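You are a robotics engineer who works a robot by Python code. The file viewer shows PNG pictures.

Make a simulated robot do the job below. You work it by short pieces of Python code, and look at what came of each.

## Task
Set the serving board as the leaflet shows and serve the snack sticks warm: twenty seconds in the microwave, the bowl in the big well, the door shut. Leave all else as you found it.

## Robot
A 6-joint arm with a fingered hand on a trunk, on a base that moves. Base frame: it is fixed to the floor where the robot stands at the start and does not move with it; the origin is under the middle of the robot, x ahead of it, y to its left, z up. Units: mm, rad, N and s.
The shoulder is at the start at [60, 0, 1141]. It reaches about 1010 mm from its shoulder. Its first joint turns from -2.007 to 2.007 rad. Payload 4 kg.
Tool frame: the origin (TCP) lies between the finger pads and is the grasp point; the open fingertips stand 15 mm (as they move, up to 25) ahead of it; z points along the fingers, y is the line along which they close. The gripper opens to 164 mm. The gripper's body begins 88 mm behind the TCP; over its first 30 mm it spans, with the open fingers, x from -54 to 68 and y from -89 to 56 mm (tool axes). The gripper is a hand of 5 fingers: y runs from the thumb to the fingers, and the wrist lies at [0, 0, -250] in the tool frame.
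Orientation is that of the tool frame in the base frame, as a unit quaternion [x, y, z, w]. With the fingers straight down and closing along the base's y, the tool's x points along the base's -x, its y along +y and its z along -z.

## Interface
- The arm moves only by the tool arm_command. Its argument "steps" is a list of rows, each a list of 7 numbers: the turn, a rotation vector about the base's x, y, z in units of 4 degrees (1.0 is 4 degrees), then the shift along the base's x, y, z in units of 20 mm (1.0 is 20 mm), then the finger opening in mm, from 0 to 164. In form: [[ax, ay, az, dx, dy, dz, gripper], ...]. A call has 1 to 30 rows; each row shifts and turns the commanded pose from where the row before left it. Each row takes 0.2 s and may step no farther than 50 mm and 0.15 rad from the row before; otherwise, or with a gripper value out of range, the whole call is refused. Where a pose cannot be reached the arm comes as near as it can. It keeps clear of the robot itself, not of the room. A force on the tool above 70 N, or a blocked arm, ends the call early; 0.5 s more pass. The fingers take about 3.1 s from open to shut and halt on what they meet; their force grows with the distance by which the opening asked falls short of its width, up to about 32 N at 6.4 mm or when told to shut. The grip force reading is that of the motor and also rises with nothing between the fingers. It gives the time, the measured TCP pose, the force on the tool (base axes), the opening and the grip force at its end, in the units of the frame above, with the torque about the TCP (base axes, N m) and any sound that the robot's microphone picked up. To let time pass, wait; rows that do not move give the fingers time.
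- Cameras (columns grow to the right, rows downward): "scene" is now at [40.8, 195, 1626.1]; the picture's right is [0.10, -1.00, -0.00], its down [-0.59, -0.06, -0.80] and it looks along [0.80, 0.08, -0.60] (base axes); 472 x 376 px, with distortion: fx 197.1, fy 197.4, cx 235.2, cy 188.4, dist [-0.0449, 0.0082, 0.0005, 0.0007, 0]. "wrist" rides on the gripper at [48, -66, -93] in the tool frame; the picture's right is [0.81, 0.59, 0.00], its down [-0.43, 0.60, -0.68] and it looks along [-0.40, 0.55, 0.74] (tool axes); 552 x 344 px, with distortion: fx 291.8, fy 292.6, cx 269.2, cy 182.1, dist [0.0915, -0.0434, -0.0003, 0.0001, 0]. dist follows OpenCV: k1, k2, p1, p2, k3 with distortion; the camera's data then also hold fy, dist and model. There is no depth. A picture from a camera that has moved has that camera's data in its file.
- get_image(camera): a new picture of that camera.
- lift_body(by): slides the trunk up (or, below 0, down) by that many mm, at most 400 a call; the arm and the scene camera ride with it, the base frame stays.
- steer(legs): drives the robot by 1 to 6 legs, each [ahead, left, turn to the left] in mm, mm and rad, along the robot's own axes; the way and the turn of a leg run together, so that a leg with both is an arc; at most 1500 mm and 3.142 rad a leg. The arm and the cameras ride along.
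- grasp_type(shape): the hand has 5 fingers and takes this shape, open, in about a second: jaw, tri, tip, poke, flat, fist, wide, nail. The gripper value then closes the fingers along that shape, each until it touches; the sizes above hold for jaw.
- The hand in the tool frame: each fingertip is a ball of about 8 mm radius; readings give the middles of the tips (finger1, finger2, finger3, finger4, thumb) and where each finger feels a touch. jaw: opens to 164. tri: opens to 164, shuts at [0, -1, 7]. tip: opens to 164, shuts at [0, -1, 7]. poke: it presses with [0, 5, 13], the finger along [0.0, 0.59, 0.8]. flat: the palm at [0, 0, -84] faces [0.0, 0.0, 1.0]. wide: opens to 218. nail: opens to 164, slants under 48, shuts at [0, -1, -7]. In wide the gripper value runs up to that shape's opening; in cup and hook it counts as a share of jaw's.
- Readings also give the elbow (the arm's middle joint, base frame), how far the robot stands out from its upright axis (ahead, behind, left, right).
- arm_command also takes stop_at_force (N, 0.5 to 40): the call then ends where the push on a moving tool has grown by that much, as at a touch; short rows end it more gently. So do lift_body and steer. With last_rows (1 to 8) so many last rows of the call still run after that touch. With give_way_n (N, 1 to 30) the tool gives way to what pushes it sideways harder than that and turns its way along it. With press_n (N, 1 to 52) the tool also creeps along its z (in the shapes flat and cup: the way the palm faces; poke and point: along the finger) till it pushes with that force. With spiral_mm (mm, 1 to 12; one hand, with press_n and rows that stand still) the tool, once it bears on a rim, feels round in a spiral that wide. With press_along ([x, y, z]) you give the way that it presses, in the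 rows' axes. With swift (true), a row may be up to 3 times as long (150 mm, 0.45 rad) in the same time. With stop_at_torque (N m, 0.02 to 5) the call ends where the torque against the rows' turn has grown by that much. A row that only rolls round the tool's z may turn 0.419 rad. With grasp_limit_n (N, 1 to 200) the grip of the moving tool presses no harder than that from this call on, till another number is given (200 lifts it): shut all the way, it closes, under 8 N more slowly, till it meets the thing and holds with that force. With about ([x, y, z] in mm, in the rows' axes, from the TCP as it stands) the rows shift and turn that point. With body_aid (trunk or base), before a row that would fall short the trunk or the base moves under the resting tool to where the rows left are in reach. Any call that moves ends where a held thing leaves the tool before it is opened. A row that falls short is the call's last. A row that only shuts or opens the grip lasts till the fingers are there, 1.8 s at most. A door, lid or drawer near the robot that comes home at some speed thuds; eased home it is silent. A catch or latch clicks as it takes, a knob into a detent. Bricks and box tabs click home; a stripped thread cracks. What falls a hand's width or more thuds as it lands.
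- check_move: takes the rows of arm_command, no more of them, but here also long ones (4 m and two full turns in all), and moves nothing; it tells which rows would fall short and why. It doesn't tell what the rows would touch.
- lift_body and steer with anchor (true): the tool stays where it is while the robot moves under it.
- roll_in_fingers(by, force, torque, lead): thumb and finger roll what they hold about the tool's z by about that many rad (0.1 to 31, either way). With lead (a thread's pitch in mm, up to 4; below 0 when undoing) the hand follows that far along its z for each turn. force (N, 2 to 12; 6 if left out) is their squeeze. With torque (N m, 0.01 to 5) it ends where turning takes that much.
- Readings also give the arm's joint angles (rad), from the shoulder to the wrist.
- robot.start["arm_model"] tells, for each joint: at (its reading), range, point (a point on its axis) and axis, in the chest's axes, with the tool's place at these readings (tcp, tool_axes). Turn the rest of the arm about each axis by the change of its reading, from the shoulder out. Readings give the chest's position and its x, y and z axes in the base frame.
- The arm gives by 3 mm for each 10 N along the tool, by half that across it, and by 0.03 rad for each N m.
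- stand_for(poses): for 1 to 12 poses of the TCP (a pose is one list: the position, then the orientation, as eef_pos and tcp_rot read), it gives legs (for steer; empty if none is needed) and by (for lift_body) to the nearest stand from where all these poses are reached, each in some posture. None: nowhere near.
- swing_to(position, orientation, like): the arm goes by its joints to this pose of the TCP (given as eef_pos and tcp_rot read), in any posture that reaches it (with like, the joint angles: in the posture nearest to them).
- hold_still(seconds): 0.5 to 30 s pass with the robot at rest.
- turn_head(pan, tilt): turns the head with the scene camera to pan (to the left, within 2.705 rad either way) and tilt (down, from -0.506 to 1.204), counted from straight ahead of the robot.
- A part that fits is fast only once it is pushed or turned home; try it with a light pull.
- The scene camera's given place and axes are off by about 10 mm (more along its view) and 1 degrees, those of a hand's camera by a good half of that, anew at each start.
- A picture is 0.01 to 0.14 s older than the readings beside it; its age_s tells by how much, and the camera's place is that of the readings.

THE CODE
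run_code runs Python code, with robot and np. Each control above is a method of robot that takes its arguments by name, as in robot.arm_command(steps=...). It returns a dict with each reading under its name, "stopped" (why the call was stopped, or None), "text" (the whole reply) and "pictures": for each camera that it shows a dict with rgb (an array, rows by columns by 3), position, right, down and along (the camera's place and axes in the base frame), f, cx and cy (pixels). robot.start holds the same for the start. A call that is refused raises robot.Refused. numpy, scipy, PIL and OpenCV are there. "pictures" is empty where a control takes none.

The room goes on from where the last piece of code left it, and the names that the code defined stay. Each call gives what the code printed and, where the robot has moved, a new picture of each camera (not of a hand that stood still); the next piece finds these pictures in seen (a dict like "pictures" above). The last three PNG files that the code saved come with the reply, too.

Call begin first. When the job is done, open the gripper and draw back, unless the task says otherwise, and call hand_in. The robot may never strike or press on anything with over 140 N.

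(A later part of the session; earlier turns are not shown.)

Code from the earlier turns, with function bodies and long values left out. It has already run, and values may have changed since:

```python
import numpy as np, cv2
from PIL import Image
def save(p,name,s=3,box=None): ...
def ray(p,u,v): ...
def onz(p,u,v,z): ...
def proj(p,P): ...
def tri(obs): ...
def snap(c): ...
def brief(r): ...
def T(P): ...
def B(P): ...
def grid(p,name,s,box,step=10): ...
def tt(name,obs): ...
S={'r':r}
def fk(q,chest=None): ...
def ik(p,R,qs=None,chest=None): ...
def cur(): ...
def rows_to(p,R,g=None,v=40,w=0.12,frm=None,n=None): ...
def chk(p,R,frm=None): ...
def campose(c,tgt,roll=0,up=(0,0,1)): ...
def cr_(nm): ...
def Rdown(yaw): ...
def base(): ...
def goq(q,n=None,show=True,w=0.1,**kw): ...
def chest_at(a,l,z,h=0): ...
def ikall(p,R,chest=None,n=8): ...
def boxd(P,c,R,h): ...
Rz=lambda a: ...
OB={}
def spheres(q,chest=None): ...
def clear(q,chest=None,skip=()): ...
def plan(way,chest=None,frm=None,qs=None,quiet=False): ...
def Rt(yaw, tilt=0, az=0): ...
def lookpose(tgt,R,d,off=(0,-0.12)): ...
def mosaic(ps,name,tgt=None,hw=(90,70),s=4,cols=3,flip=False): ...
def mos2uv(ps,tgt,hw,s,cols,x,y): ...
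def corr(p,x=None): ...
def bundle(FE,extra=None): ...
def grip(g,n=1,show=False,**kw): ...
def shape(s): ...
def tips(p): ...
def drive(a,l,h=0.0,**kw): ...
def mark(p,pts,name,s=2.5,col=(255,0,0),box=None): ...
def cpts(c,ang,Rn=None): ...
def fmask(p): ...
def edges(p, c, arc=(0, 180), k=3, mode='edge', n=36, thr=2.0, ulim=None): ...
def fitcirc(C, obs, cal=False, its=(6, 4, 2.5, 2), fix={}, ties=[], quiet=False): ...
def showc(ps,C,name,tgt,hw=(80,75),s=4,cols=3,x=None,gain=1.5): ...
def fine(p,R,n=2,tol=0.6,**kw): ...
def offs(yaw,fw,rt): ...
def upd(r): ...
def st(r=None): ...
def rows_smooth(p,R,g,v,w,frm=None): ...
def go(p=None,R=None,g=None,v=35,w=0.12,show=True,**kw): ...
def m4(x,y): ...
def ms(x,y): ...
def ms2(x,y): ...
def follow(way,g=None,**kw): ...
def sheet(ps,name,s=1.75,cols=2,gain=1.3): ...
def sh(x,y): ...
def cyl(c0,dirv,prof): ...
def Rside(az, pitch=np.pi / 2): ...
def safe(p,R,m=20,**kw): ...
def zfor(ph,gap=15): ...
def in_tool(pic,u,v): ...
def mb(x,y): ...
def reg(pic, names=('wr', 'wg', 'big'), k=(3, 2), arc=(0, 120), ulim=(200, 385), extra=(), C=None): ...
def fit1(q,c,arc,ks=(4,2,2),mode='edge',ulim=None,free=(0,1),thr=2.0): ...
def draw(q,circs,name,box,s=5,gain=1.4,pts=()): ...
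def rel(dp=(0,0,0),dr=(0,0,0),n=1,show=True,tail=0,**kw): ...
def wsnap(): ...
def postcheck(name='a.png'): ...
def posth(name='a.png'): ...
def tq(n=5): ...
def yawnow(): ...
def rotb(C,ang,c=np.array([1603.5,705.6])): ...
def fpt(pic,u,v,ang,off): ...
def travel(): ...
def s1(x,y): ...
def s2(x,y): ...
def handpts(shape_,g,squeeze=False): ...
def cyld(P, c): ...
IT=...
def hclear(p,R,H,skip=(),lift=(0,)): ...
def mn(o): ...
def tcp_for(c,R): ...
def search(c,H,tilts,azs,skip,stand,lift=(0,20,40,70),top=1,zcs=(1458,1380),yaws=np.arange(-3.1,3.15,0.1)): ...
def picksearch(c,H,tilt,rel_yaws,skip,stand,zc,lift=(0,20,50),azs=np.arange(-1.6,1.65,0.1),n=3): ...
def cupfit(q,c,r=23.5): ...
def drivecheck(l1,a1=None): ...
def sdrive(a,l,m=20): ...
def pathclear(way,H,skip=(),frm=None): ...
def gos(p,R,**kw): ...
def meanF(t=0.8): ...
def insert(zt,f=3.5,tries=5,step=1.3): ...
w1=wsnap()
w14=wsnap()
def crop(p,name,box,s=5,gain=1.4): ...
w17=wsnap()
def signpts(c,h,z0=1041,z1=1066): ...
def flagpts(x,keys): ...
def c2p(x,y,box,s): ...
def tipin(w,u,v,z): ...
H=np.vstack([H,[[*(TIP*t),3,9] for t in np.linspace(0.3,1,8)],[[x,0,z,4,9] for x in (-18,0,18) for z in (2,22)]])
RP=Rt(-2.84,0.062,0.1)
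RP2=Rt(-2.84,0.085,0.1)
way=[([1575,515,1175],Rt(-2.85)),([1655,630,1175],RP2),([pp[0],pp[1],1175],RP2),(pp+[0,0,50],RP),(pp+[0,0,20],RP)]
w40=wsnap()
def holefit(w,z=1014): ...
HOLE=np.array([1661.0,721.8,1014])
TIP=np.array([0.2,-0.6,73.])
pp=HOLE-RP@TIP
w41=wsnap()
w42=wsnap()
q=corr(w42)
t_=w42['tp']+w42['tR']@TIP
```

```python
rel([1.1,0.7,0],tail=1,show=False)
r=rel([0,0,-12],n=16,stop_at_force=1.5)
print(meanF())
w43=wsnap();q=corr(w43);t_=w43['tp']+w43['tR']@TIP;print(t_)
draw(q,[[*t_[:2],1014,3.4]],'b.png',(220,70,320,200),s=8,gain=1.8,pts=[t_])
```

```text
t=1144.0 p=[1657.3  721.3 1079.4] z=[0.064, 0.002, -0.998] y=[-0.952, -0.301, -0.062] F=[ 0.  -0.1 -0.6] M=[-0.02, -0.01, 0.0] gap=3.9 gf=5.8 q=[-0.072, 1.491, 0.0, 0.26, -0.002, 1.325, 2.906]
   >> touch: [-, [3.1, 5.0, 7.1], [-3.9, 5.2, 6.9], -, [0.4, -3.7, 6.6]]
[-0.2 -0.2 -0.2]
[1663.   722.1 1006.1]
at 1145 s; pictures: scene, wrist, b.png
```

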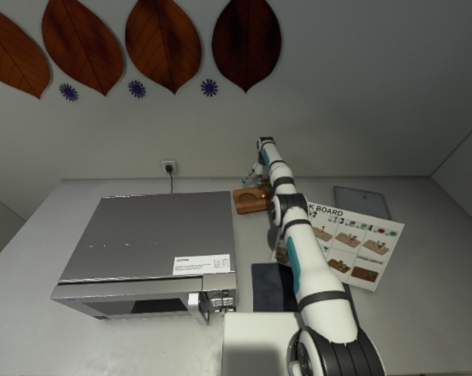

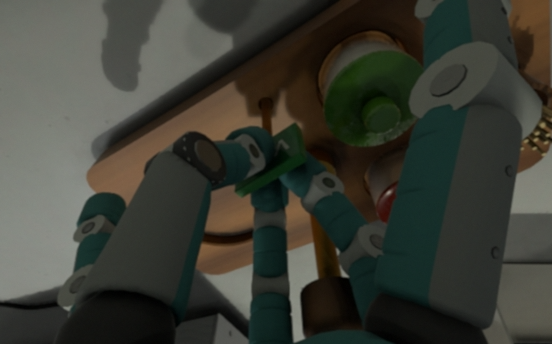

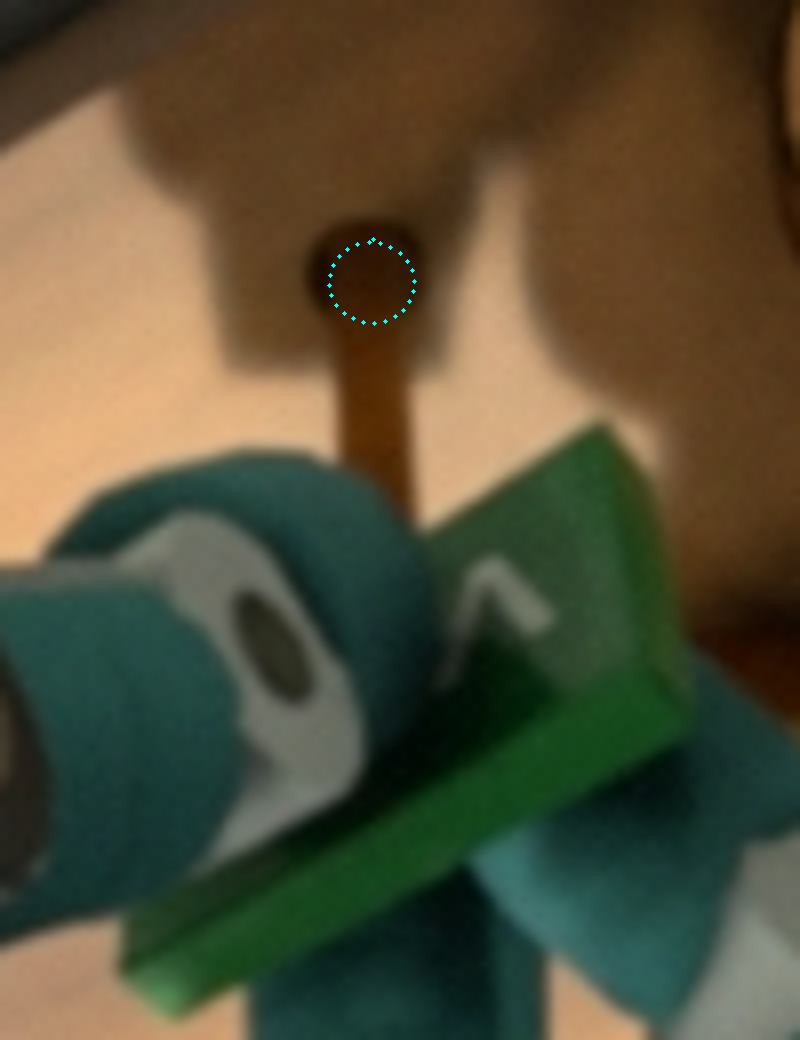

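```python
r=rel([0,0,-14],dr=[0,-0.006,0],n=18,stop_at_force=1.8)
print(meanF());st()
w44=wsnap();q=corr(w44);t_=w44['tp']+w44['tR']@TIP;print(t_)
crop(w44,'b.png',(200,70,400,344),4,1.8)
```

```text
!! 1147.2 stopped in row 10: the force on the tool changed by as much as was asked; the commanded pose now lies on the row's line, as far along as the tool got
t=1147.2 p=[1657.4  721.4 1072.7] z=[0.064, 0.002, -0.998] y=[-0.952, -0.301, -0.062] F=[-0.4  0.3  1.2] M=[0.01, 0.04, 0.03] gap=3.5 gf=5.4 q=[-0.072, 1.452, 0.0, 0.278, -0.002, 1.346, 2.906]
   >> touch: [-, [3.2, 5.8, 6.4], [-3.7, 5.1, 7.4], -, [0.7, -3.7, 6.0]]
[-0.2 -0.   1.4]
t=1148.0 p=[1657.3  721.4 1072.8] z=[0.064, 0.002, -0.998] y=[-0.952, -0.301, -0.062] F=[-0.8 -1.   1.9] M=[-0.02, -0.01, 0.01] gap=3.0 gf=6.0 q=[-0.072, 1.452, 0.0, 0.276, -0.002, 1.347, 2.906]
   >> mean force: [-0.18, 0.04, 1.43]
   >> touch: [-, [4.1, 4.9, 6.8], [-2.5, 4.6, 6.6], -, [-0.4, -3.2, 6.9]]
[1662.9  721.8  999.9]
at 1148 s; pictures: scene, wrist, b.png
```

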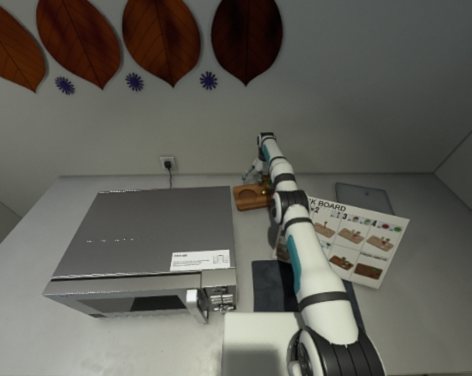

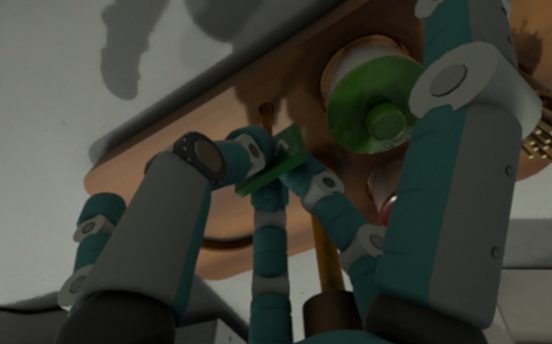

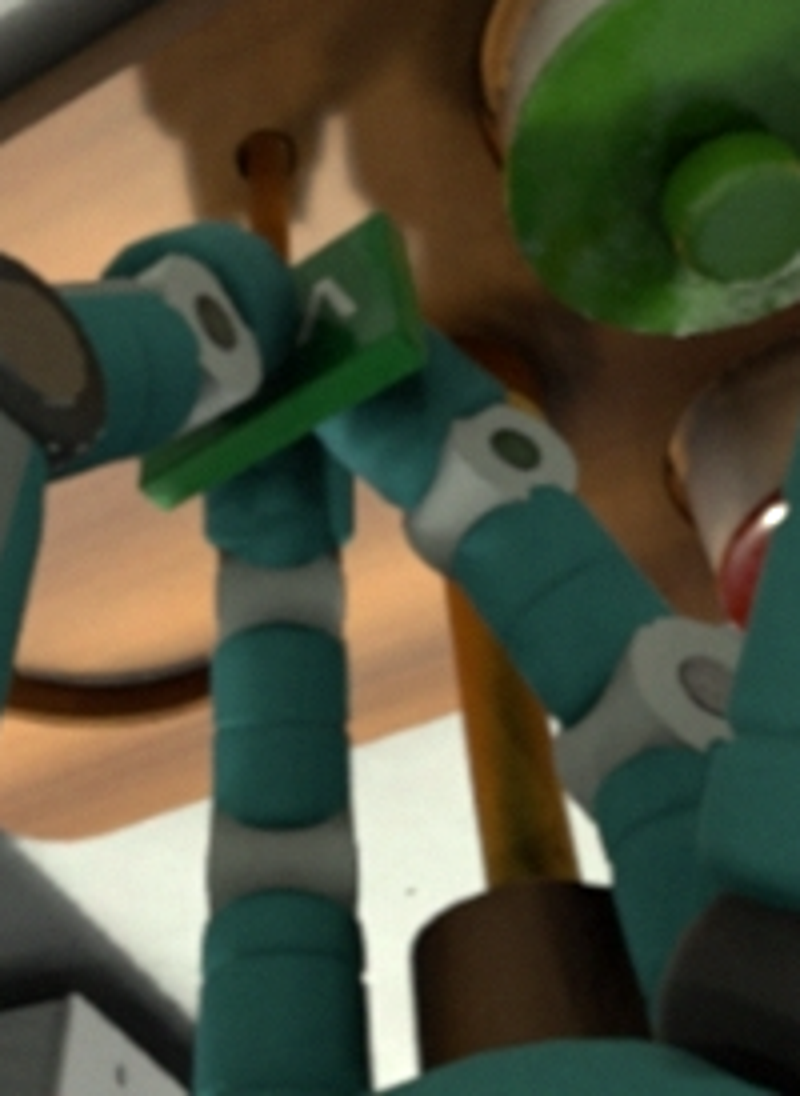

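```python
print(T(S['r']['chest position']))
grip(0,1,grasp_limit_n=3);grip(12,1);grip(22,2,show=True)
w45=wsnap();crop(w45,'a.png',(200,70,400,344),4,1.8)
p,R=cur()
gos(p+[0,0,35],Rt(-2.84,0.072,0.1),v=5,stop_at_force=2)
gos(p+[0,0,105],Rt(-2.84,0.1,0.1),v=8,stop_at_force=2);st()
w46=wsnap();sheet([w46],'b.png',s=3,cols=1,gain=1.4)
```

```text
[ 823.2  668.  1348. ]
t=1150.7 p=[1657.5  721.5 1072.3] z=[0.064, 0.002, -0.998] y=[-0.952, -0.301, -0.062] F=[0.1 0.2 0.4] M=[0.0, 0.0, -0.01] gap=22.5 gf=0.0 q=[-0.072, 1.452, 0.0, 0.278, -0.002, 1.346, 2.906]
   >> mean force: [0.15, -0.15, 0.07]
t=1155.8 p=[1658.4  721.5 1179.2] z=[0.101, 0.012, -0.995] y=[-0.951, -0.291, -0.1] F=[ 0.6  0.4 -0.2] M=[-0.02, -0.01, -0.01] gap=22.6 gf=0.1 q=[-0.068, 1.229, 0.0, 0.436, 0.007, 1.374, 2.911]
at 1156 s; pictures: scene, wrist, a.png, b.png
```

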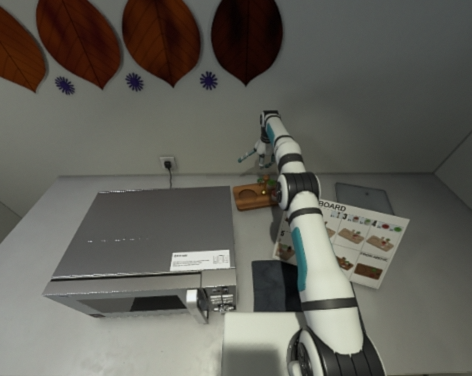

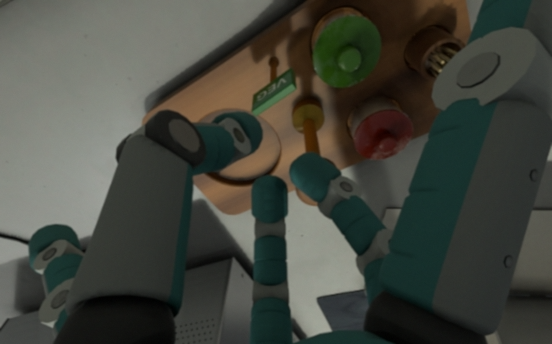

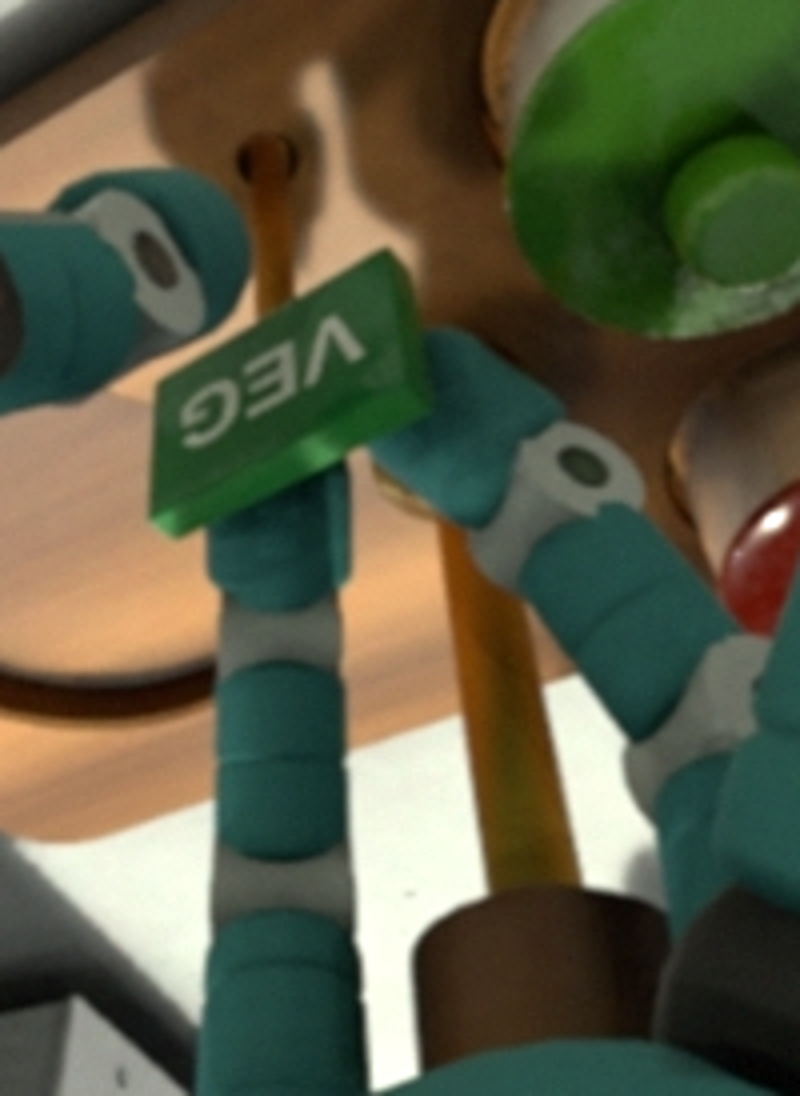

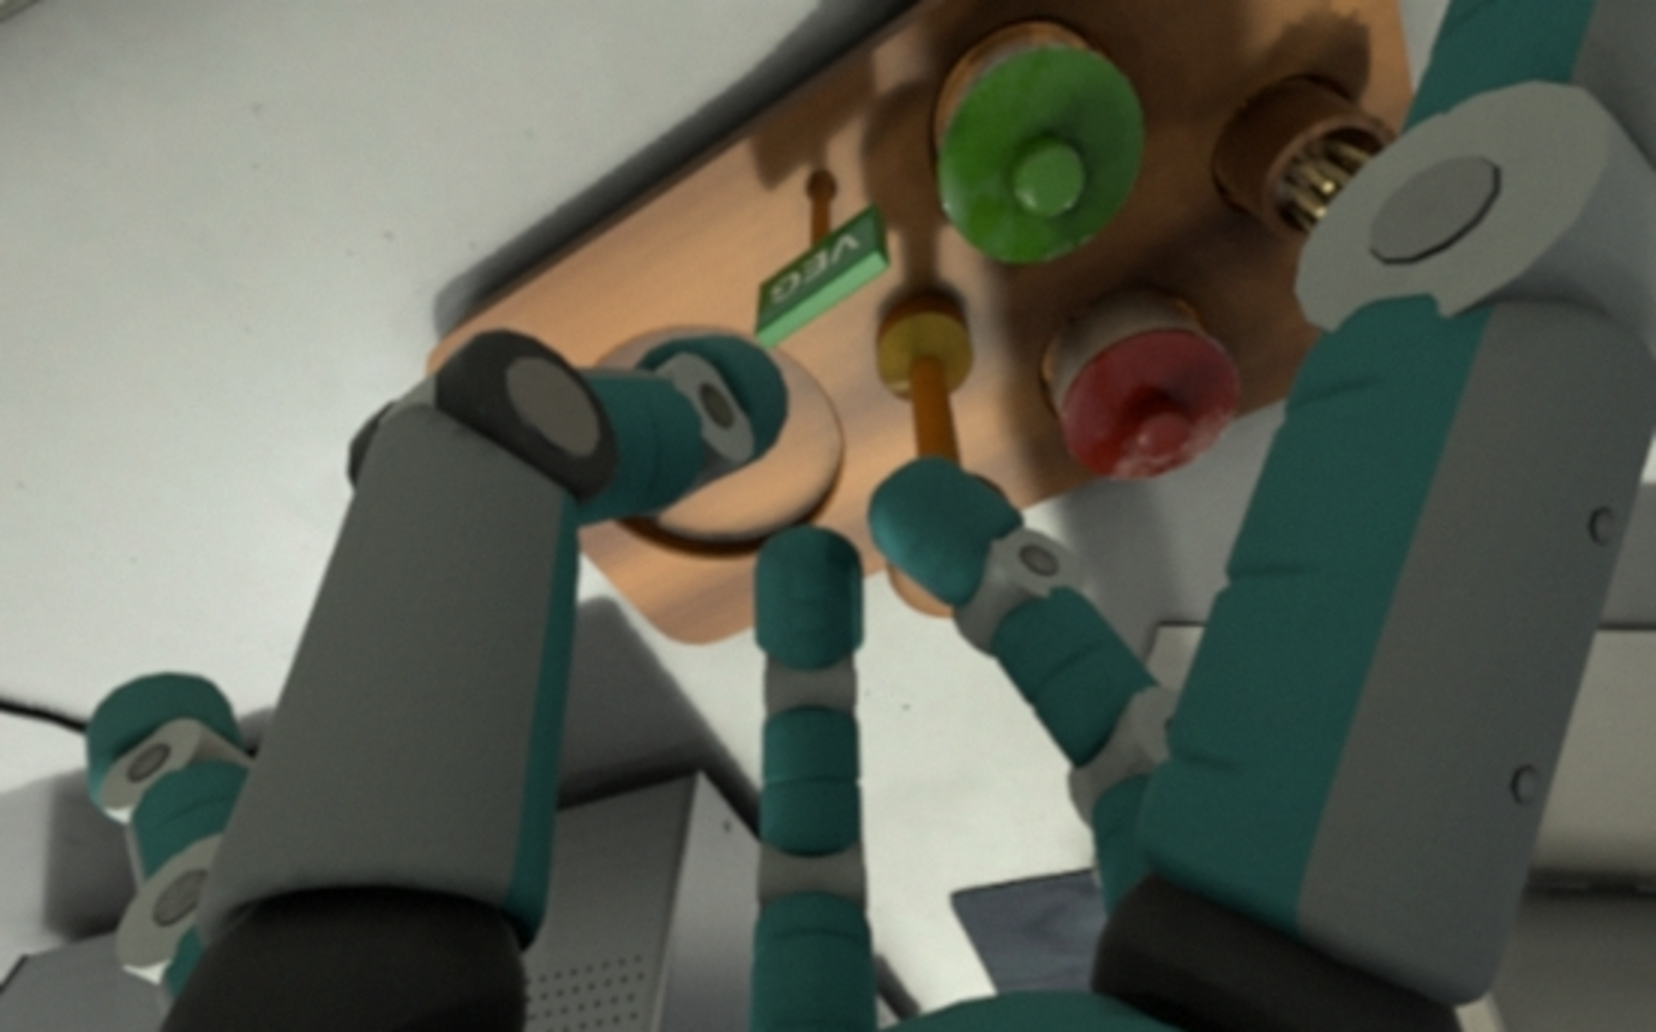

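```python
IT['flag']=[[*(HOLE[:2]+np.array([-4,0])+np.array([-0.27,0.96])*t),1046,1076,6] for t in np.linspace(-18,18,7)]+[[*HOLE[:2],1014,1048,4]]
p,R=cur()
safe([1630,720,1225],Rt(-2.84,0.1,0.1),v=12,m=10,show=False)
upd(robot.lift_body(by=60))
safe([1590,715,1240],Rt(-2.84,0.05,0.1),v=15,m=10,show=False)
shape('jaw');grip(60,1)
safe([1590,715,1240],Rt(-1.2),v=15,m=10,show=False)
safe([1590,715,1240],Rt(0.63),v=15,m=10)
```

```text
t=1173.0 p=[1588.3  713.6 1239.7] z=[-0.003, -0.003, -1.0] y=[0.808, 0.589, -0.004] F=[ 0.5  0.5 -0.3] M=[-0.04, -0.02, 0.01] gap=59.5 gf=0.0 q=[-0.068, 0.955, 0.0, 0.927, -0.002, 1.262, -0.562]
at 1173 s; pictures: scene, wrist
```

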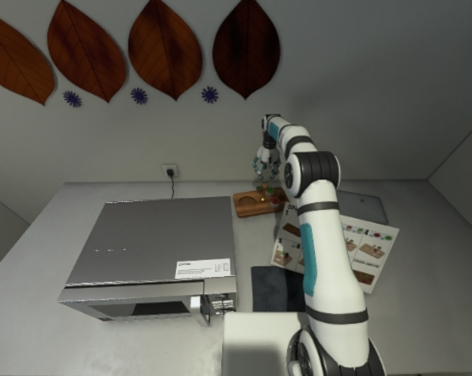

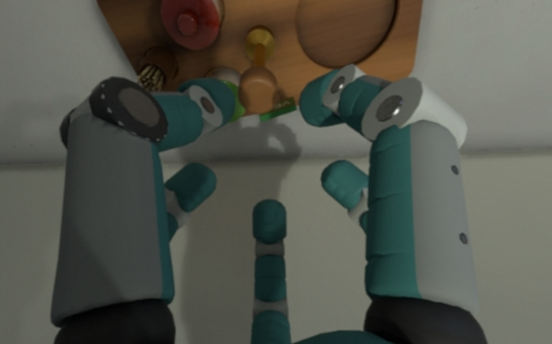

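```python
upd(robot.lift_body(by=45))
safe([1540,715,1420],Rt(0.63),v=25,m=10)
ps=[]
for pan in (0.9,1.7,2.6,-2.6,-1.7):
    upd(robot.turn_head(pan=pan,tilt=0.75));ps.append(snap('scene'))
upd(robot.turn_head(pan=0,tilt=0.8))
ROOM=ps
ims=[]
for p in ps:
    pts=[(a,l,0) for a in range(-1000,1001,250) for l in range(-250,2251,250)]
    pts=[x for x in pts if np.dot(B(x)-p['position'],p['along'])>500]
    ims.append(mark(p,pts,None,1.35))
ims.append(ims[0]*0)
Image.fromarray(np.vstack([np.hstack(ims[:3]),np.hstack(ims[3:])])).save('a.png')
```

```text
t=1176.4 p=[1538.7  714.  1418.6] z=[-0.001, 0.004, -1.0] y=[0.809, 0.588, 0.002] F=[0.4 0.2 0.1] M=[0.0, 0.03, -0.01] gap=59.5 gf=0.0 q=[-0.072, 0.682, 0.0, 1.058, 0.007, 1.4, -0.559]
at 1189 s; pictures: scene, wrist, a.png
```

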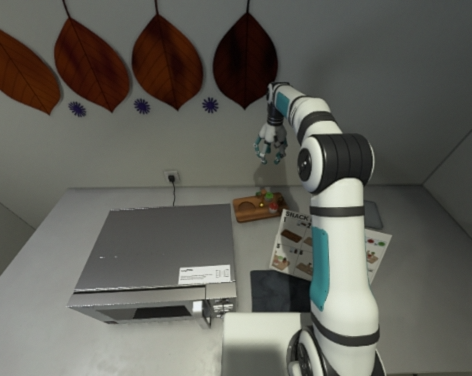

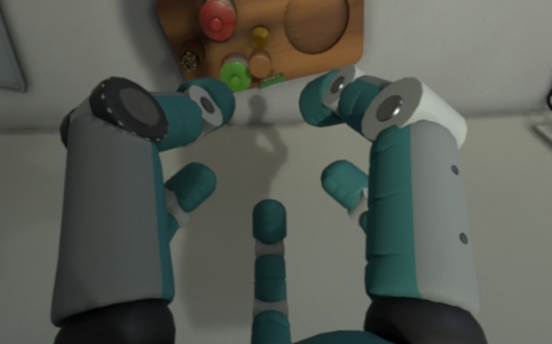

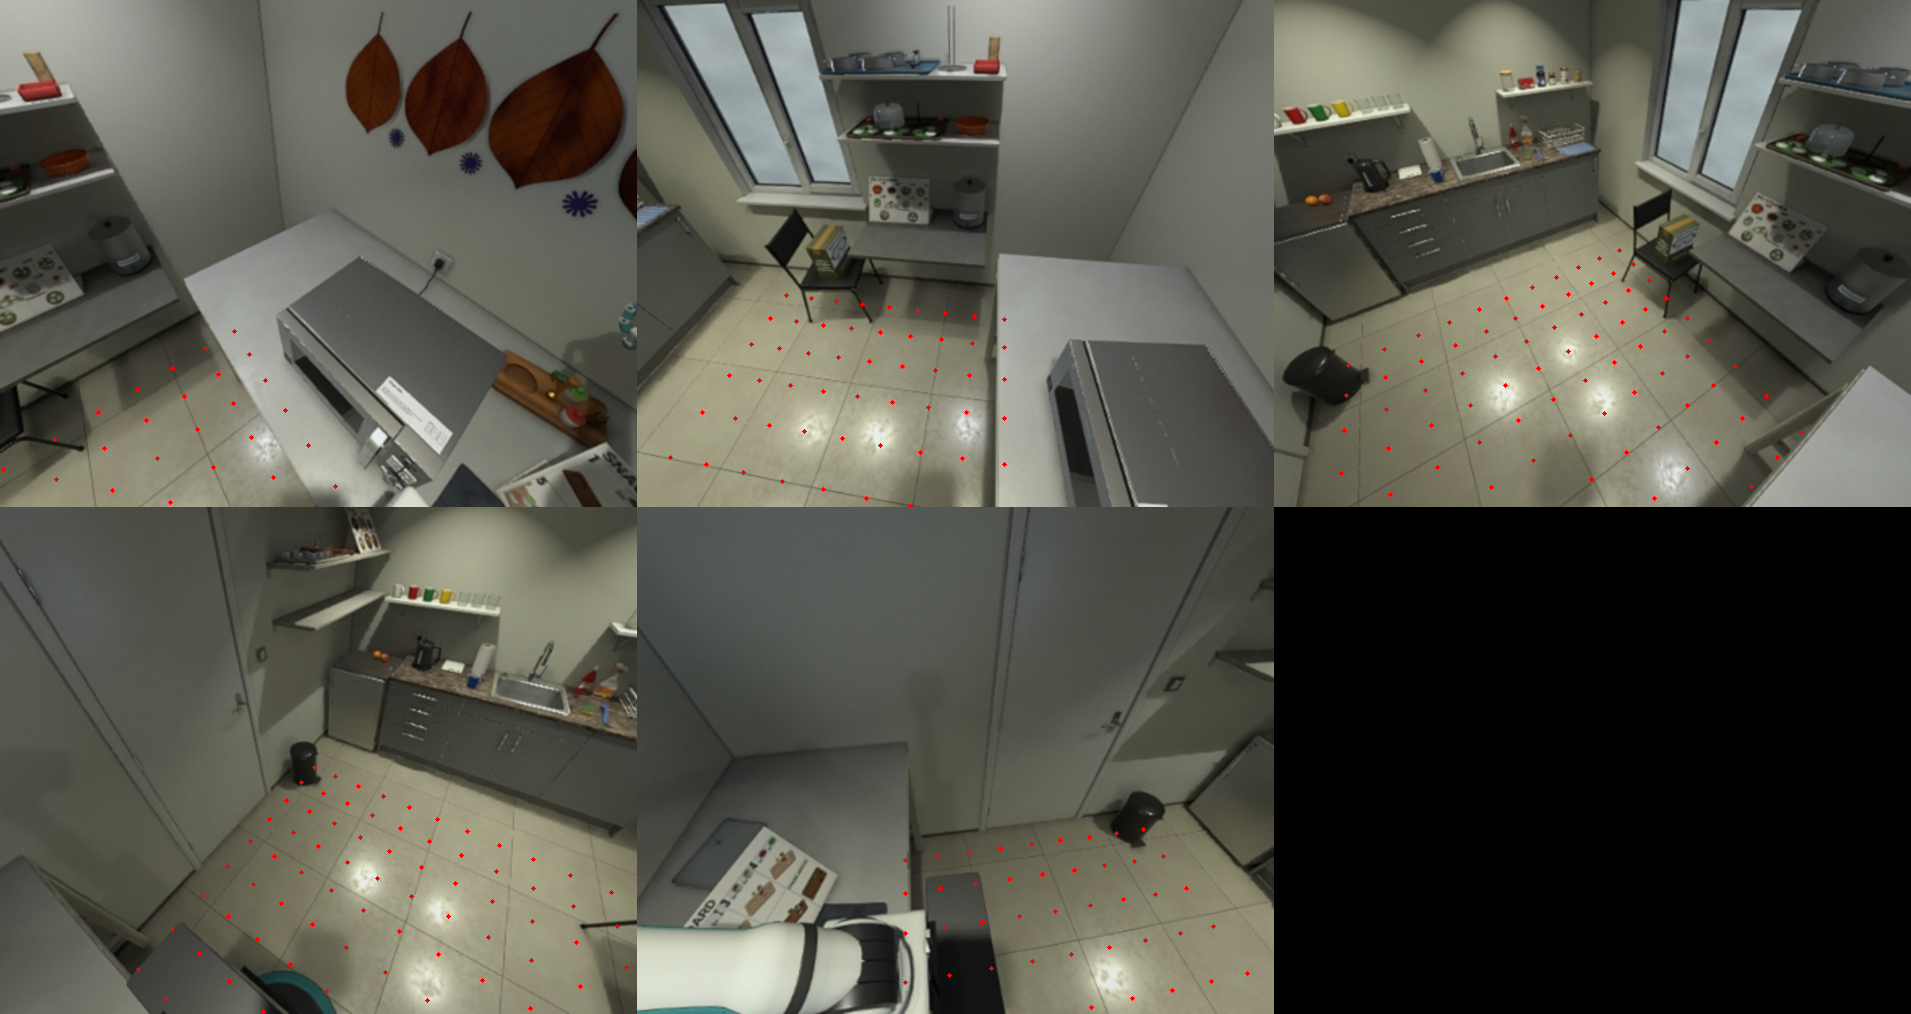

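```python
sdrive(560,665);sdrive(330,900);st()
R=Rt(0.63+0.085,0.0,0)
p=np.array([1095,920,1350])
safe(p,R,v=15,g=164)
w47=wsnap();crop(w47,'a.png',(100,0,460,200),5,1.2)
```

```text
base (array([563.9, 668.8]), -0.009) None 2.0
base (array([336.1, 902.5]), 0.002) None 2.9
t=1194.2 p=[1055.2  951.6 1419.6] z=[-0.002, 0.007, -1.0] y=[0.808, 0.589, 0.003] F=[0.6 0.1 0.2] M=[0.0, 0.0, 0.01] gap=59.5 gf=0.1 q=[-0.072, 0.682, 0.0, 1.056, 0.005, 1.401, -0.559]
t=1196.4 p=[1096.1  919.5 1349.1] z=[0.0, 0.0, -1.0] y=[0.754, 0.657, 0.0] F=[-0.4 -0.1 -0.4] M=[-0.0, -0.03, -0.02] gap=163.4 gf=0.0 q=[-0.024, 0.86, 0.0, 0.932, 0.002, 1.347, -0.686]
at 1196 s; pictures: scene, wrist, a.png
```

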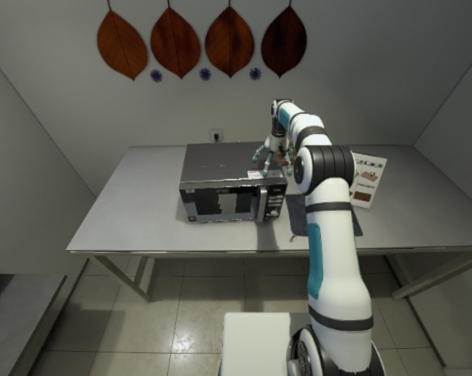

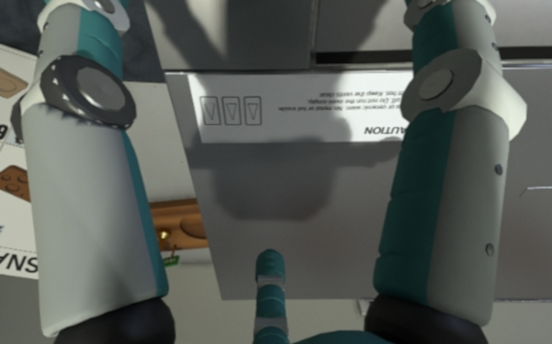

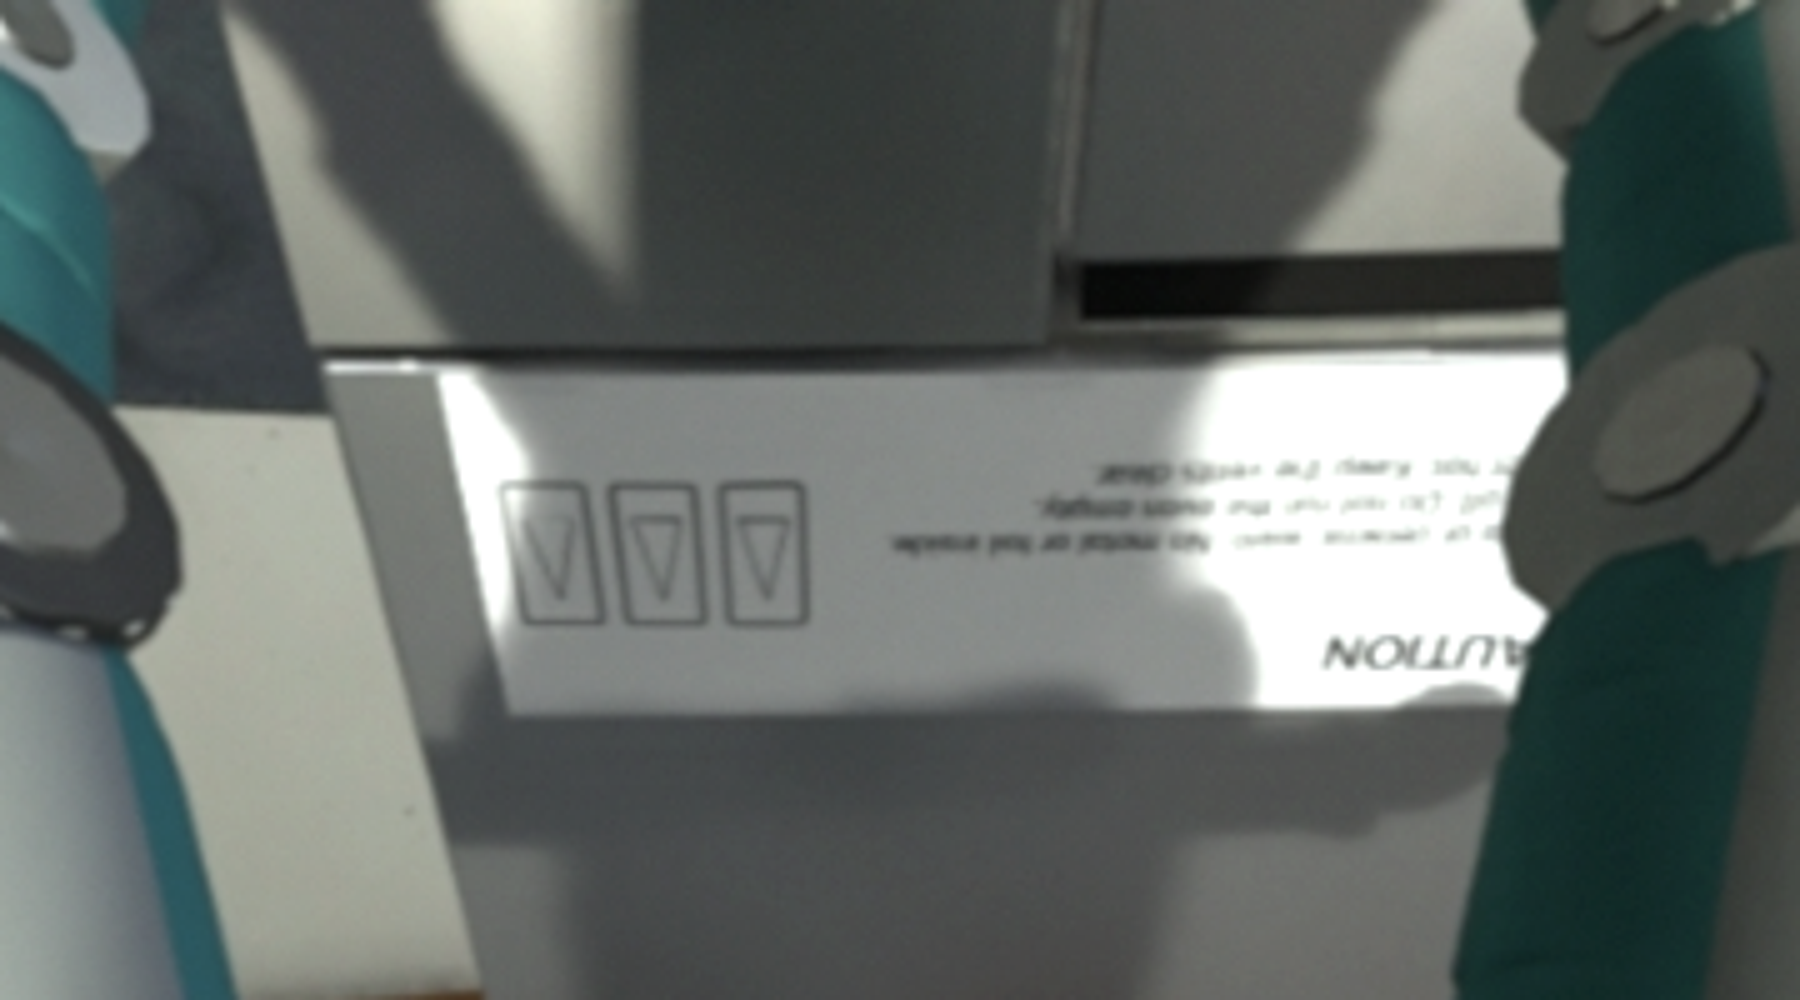

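```python
safe([1085,975,1330],R,v=15,m=15)
w48=wsnap()
im=Image.fromarray(w48['rgb']).crop((120,40,420,190)).rotate(180);im.resize((1800,900),Image.BICUBIC).save('a.png')
```

```text
t=1198.1 p=[1083.9  976.4 1329.8] z=[0.0, 0.0, -1.0] y=[0.754, 0.657, 0.0] F=[-0.6 -0.6  0.4] M=[-0.02, 0.03, 0.02] gap=163.4 gf=0.0 q=[-0.106, 0.84, 0.0, 1.018, 0.0, 1.283, -0.604]
at 1198 s; pictures: scene, wrist, a.png
```

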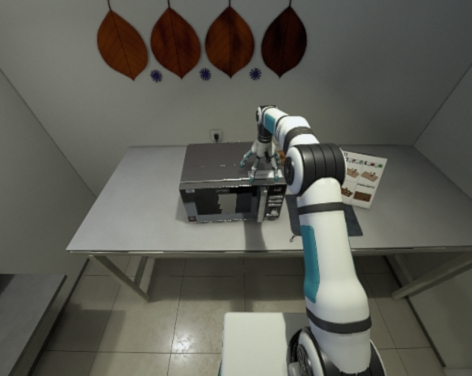

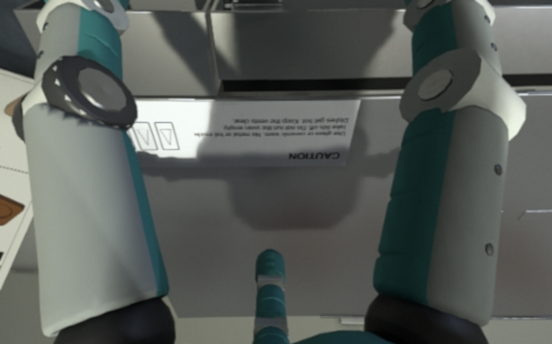

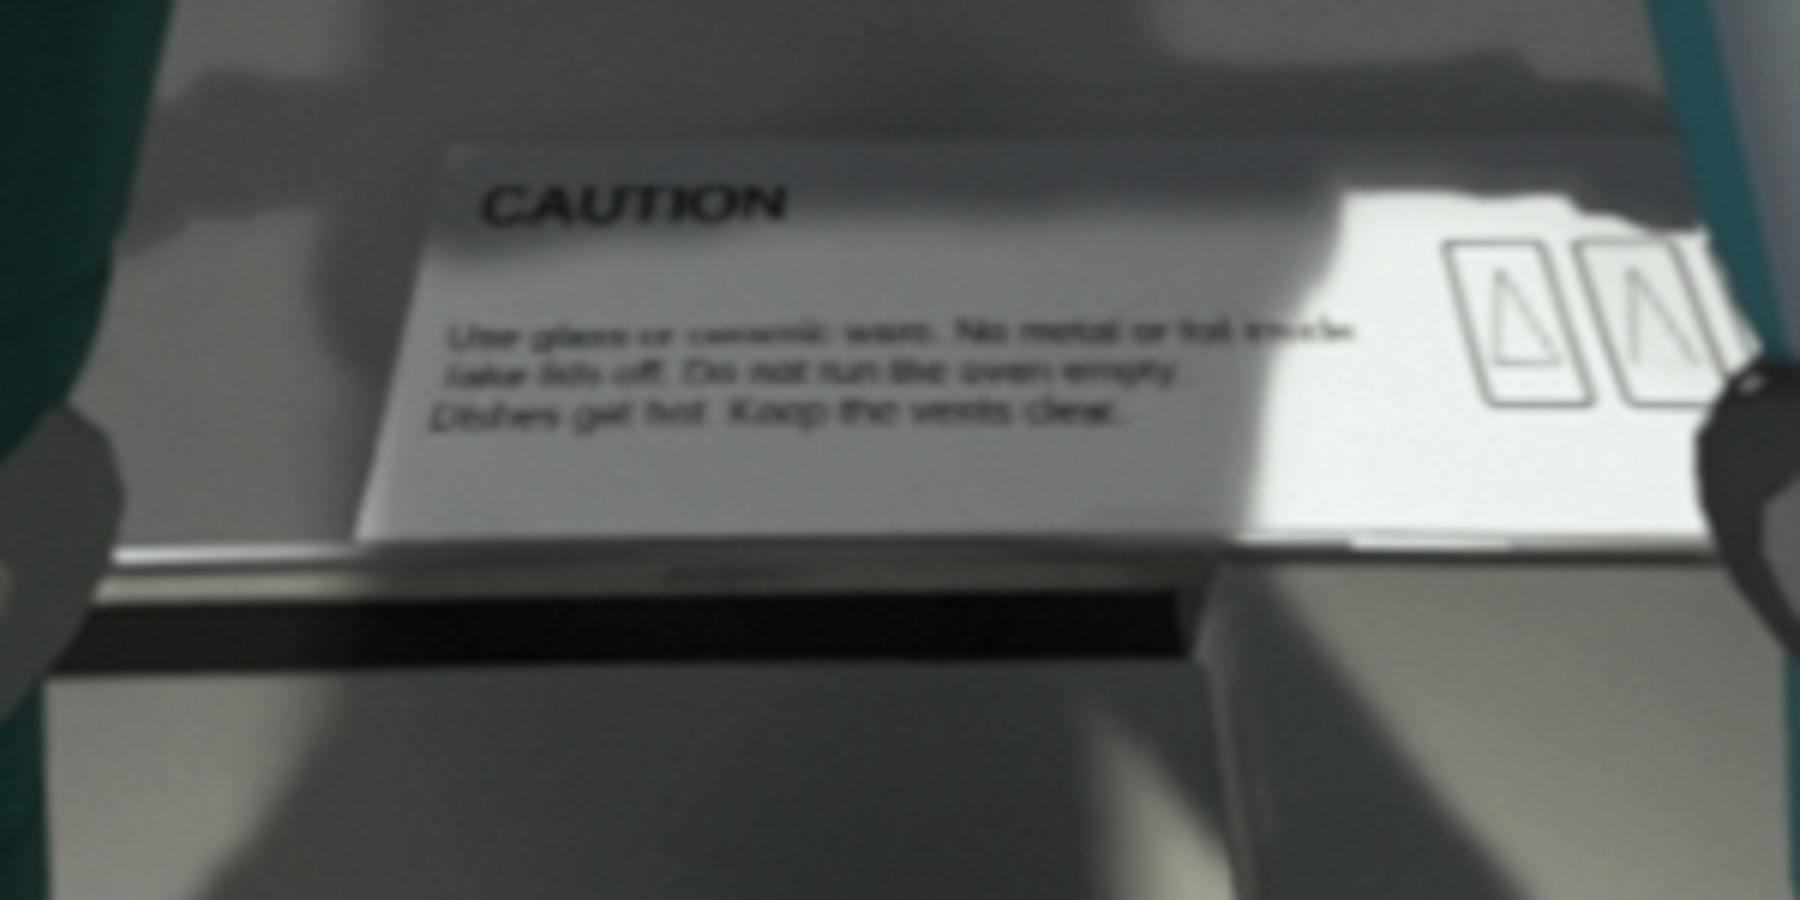

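```python
safe([1060,950,1400],R,v=15,m=15,show=False)
sdrive(20,950)
upd(robot.lift_body(by=-170));st();print(T(S['r']['chest position']))
R1=Rt(0.715,1.05,0.085)
p1=lookpose([1032,895,1135],R1,300,off=(0,-0.15));print(p1)
safe(p1,R1,v=20)
upd(robot.turn_head(pan=0,tilt=0.55))
w49=wsnap()
im=Image.fromarray(w49['rgb']).rotate(180);im.resize((1932,1204),Image.BICUBIC).save('a.png')
```

```text
base (array([ 24.1, 949.4]), 0.007) None 2.7
t=1205.7 p=[ 750.6  998.9 1229.8] z=[-0.002, 0.001, -1.0] y=[0.752, 0.659, -0.001] F=[ 0.3 -0.2  0. ] M=[0.01, -0.01, -0.03] gap=163.4 gf=0.0 q=[-0.07, 0.712, 0.0, 1.063, 0.002, 1.365, -0.642]
[  27.6  947.6 1283.8]
[ 854.   879.3 1137.1]
plan err 17.8 [0.18, 0.69, 0.0, 1.66, 2.22, 0.32, -3.0] {'mw': (109, 'f2'), 'table': (84, 'f4')}
Traceback (most recent call last):
  File "code161", line 6, in <module>
    safe(p1,R1,v=20)
    ~~~~^^^^^^^^^^^^
  File "code63", line 4, in safe
    if e>2 or c<m: plan([(p,R)]);raise RuntimeError('unsafe move %s'%np.array(p))
                                 ^^^^^^^^^^^^^^^^^^^^^^^^^^^^^^^^^^^^^^^^^^^^^^^^
RuntimeError: unsafe move [ 854.   879.3 1137.1]
at 1206 s; pictures: scene, wrist
```

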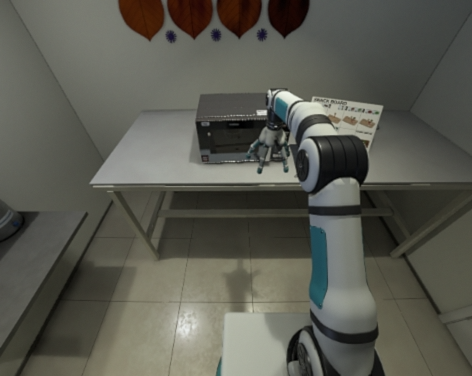

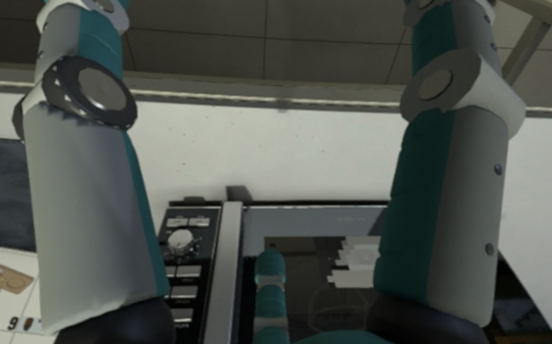

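```python
def planq(qb,qa=None,chest=None):
    qa=np.array(S['r']['joint angles'] if qa is None else qa);w={}
    for t in np.linspace(0,1,25):
        for k,v in clear(qa+(np.array(qb)-qa)*t,chest).items():
            if k not in w or v[0]<w[k][0]:w[k]=v
    return {k:v for k,v in w.items() if v[0]<200}
def safeq(qb,m=25,**kw):
    w=planq(qb)
    if any(v[0]<m for v in w.values()): raise RuntimeError('unsafe %s'%w)
    r=goq(qb,**kw)
    if r['stopped']: raise RuntimeError(r['stopped'])
R1=Rt(0.6,1.25,-0.03)
p1=lookpose([1032,925,1135],R1,330,off=(0,-0.1));print(p1)
q1,e=ik(p1,R1,[0,0.7,0,1.6,0,-0.4,-0.6]);print(np.round(q1,2),e,planq(q1))
q1[4]=0
safeq(q1)
upd(robot.turn_head(pan=0,tilt=0.55))
w49=wsnap()
im=Image.fromarray(w49['rgb']).rotate(180);im.resize((1932,1204),Image.BICUBIC).save('a.png')
```

```text
[ 832.4  930.5 1078. ]
[ 0.   0.8  0.   1.8  0.  -0.8 -0.6] 2.2796967225241315e-12 {'mw': (83, 'f2'), 'table': (36, 'f0')}
t=1209.0 p=[ 833.3  930.8 1076.8] z=[0.948, -0.017, -0.318] y=[0.266, 0.591, 0.762] F=[ 0.9 -0.2  0.5] M=[0.03, 0.01, -0.02] gap=163.4 gf=0.0 q=[0.031, 0.82, 0.0, 1.829, -0.009, -0.757, -0.63]
at 1210 s; pictures: scene, wrist, a.png
```

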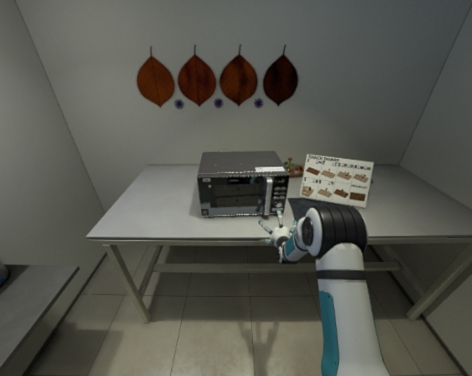

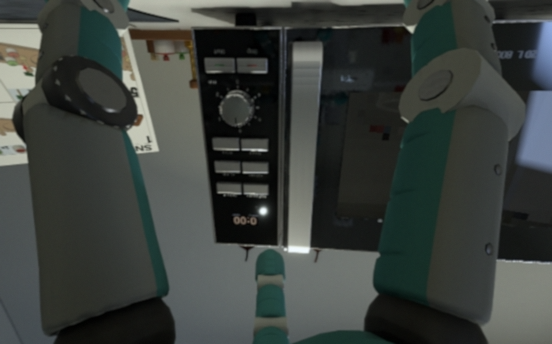

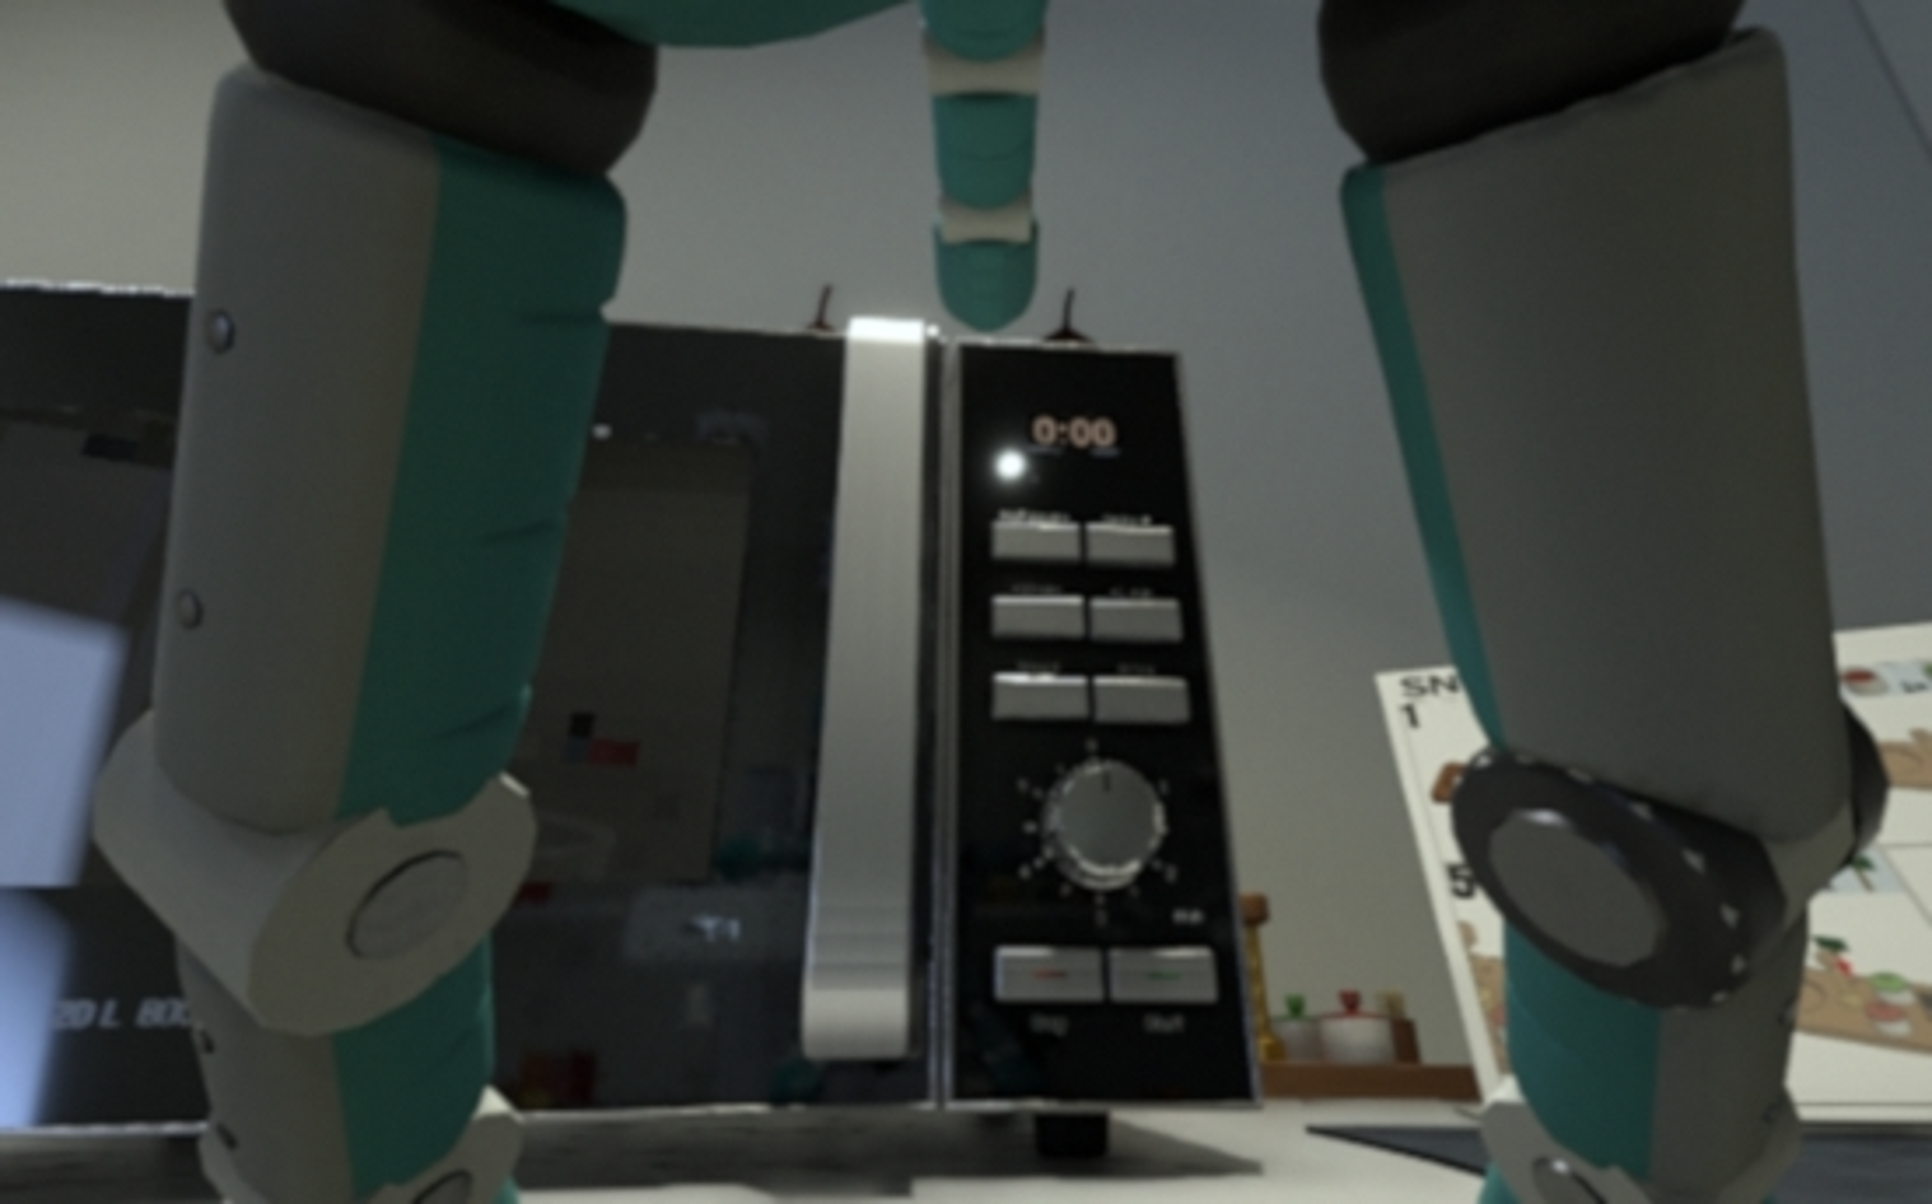

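```python
p,R=cur();MW=[w49]
OB['handle']=(np.array([1005.,965,1140]),Rz(0.085),np.array([22.,18,140]))
for d in ([90,-40,105],[95,-40,175],[40,-120,130],[50,60,130]):
    safe(p+d,R,v=15,show=False);MW.append(wsnap())
ims=[Image.fromarray(w['rgb']).rotate(180).crop((176,94,376,344)).resize((960,1200),Image.BICUBIC) for w in MW[1:3]]
im=Image.new('RGB',(1920,1200));im.paste(ims[0],(0,0));im.paste(ims[1],(960,0));im.save('a.png')
sheet(MW[1:],'b.png',s=1.75,gain=1.3)
```

```text
at 1221 s; pictures: scene, wrist, a.png, b.png
```

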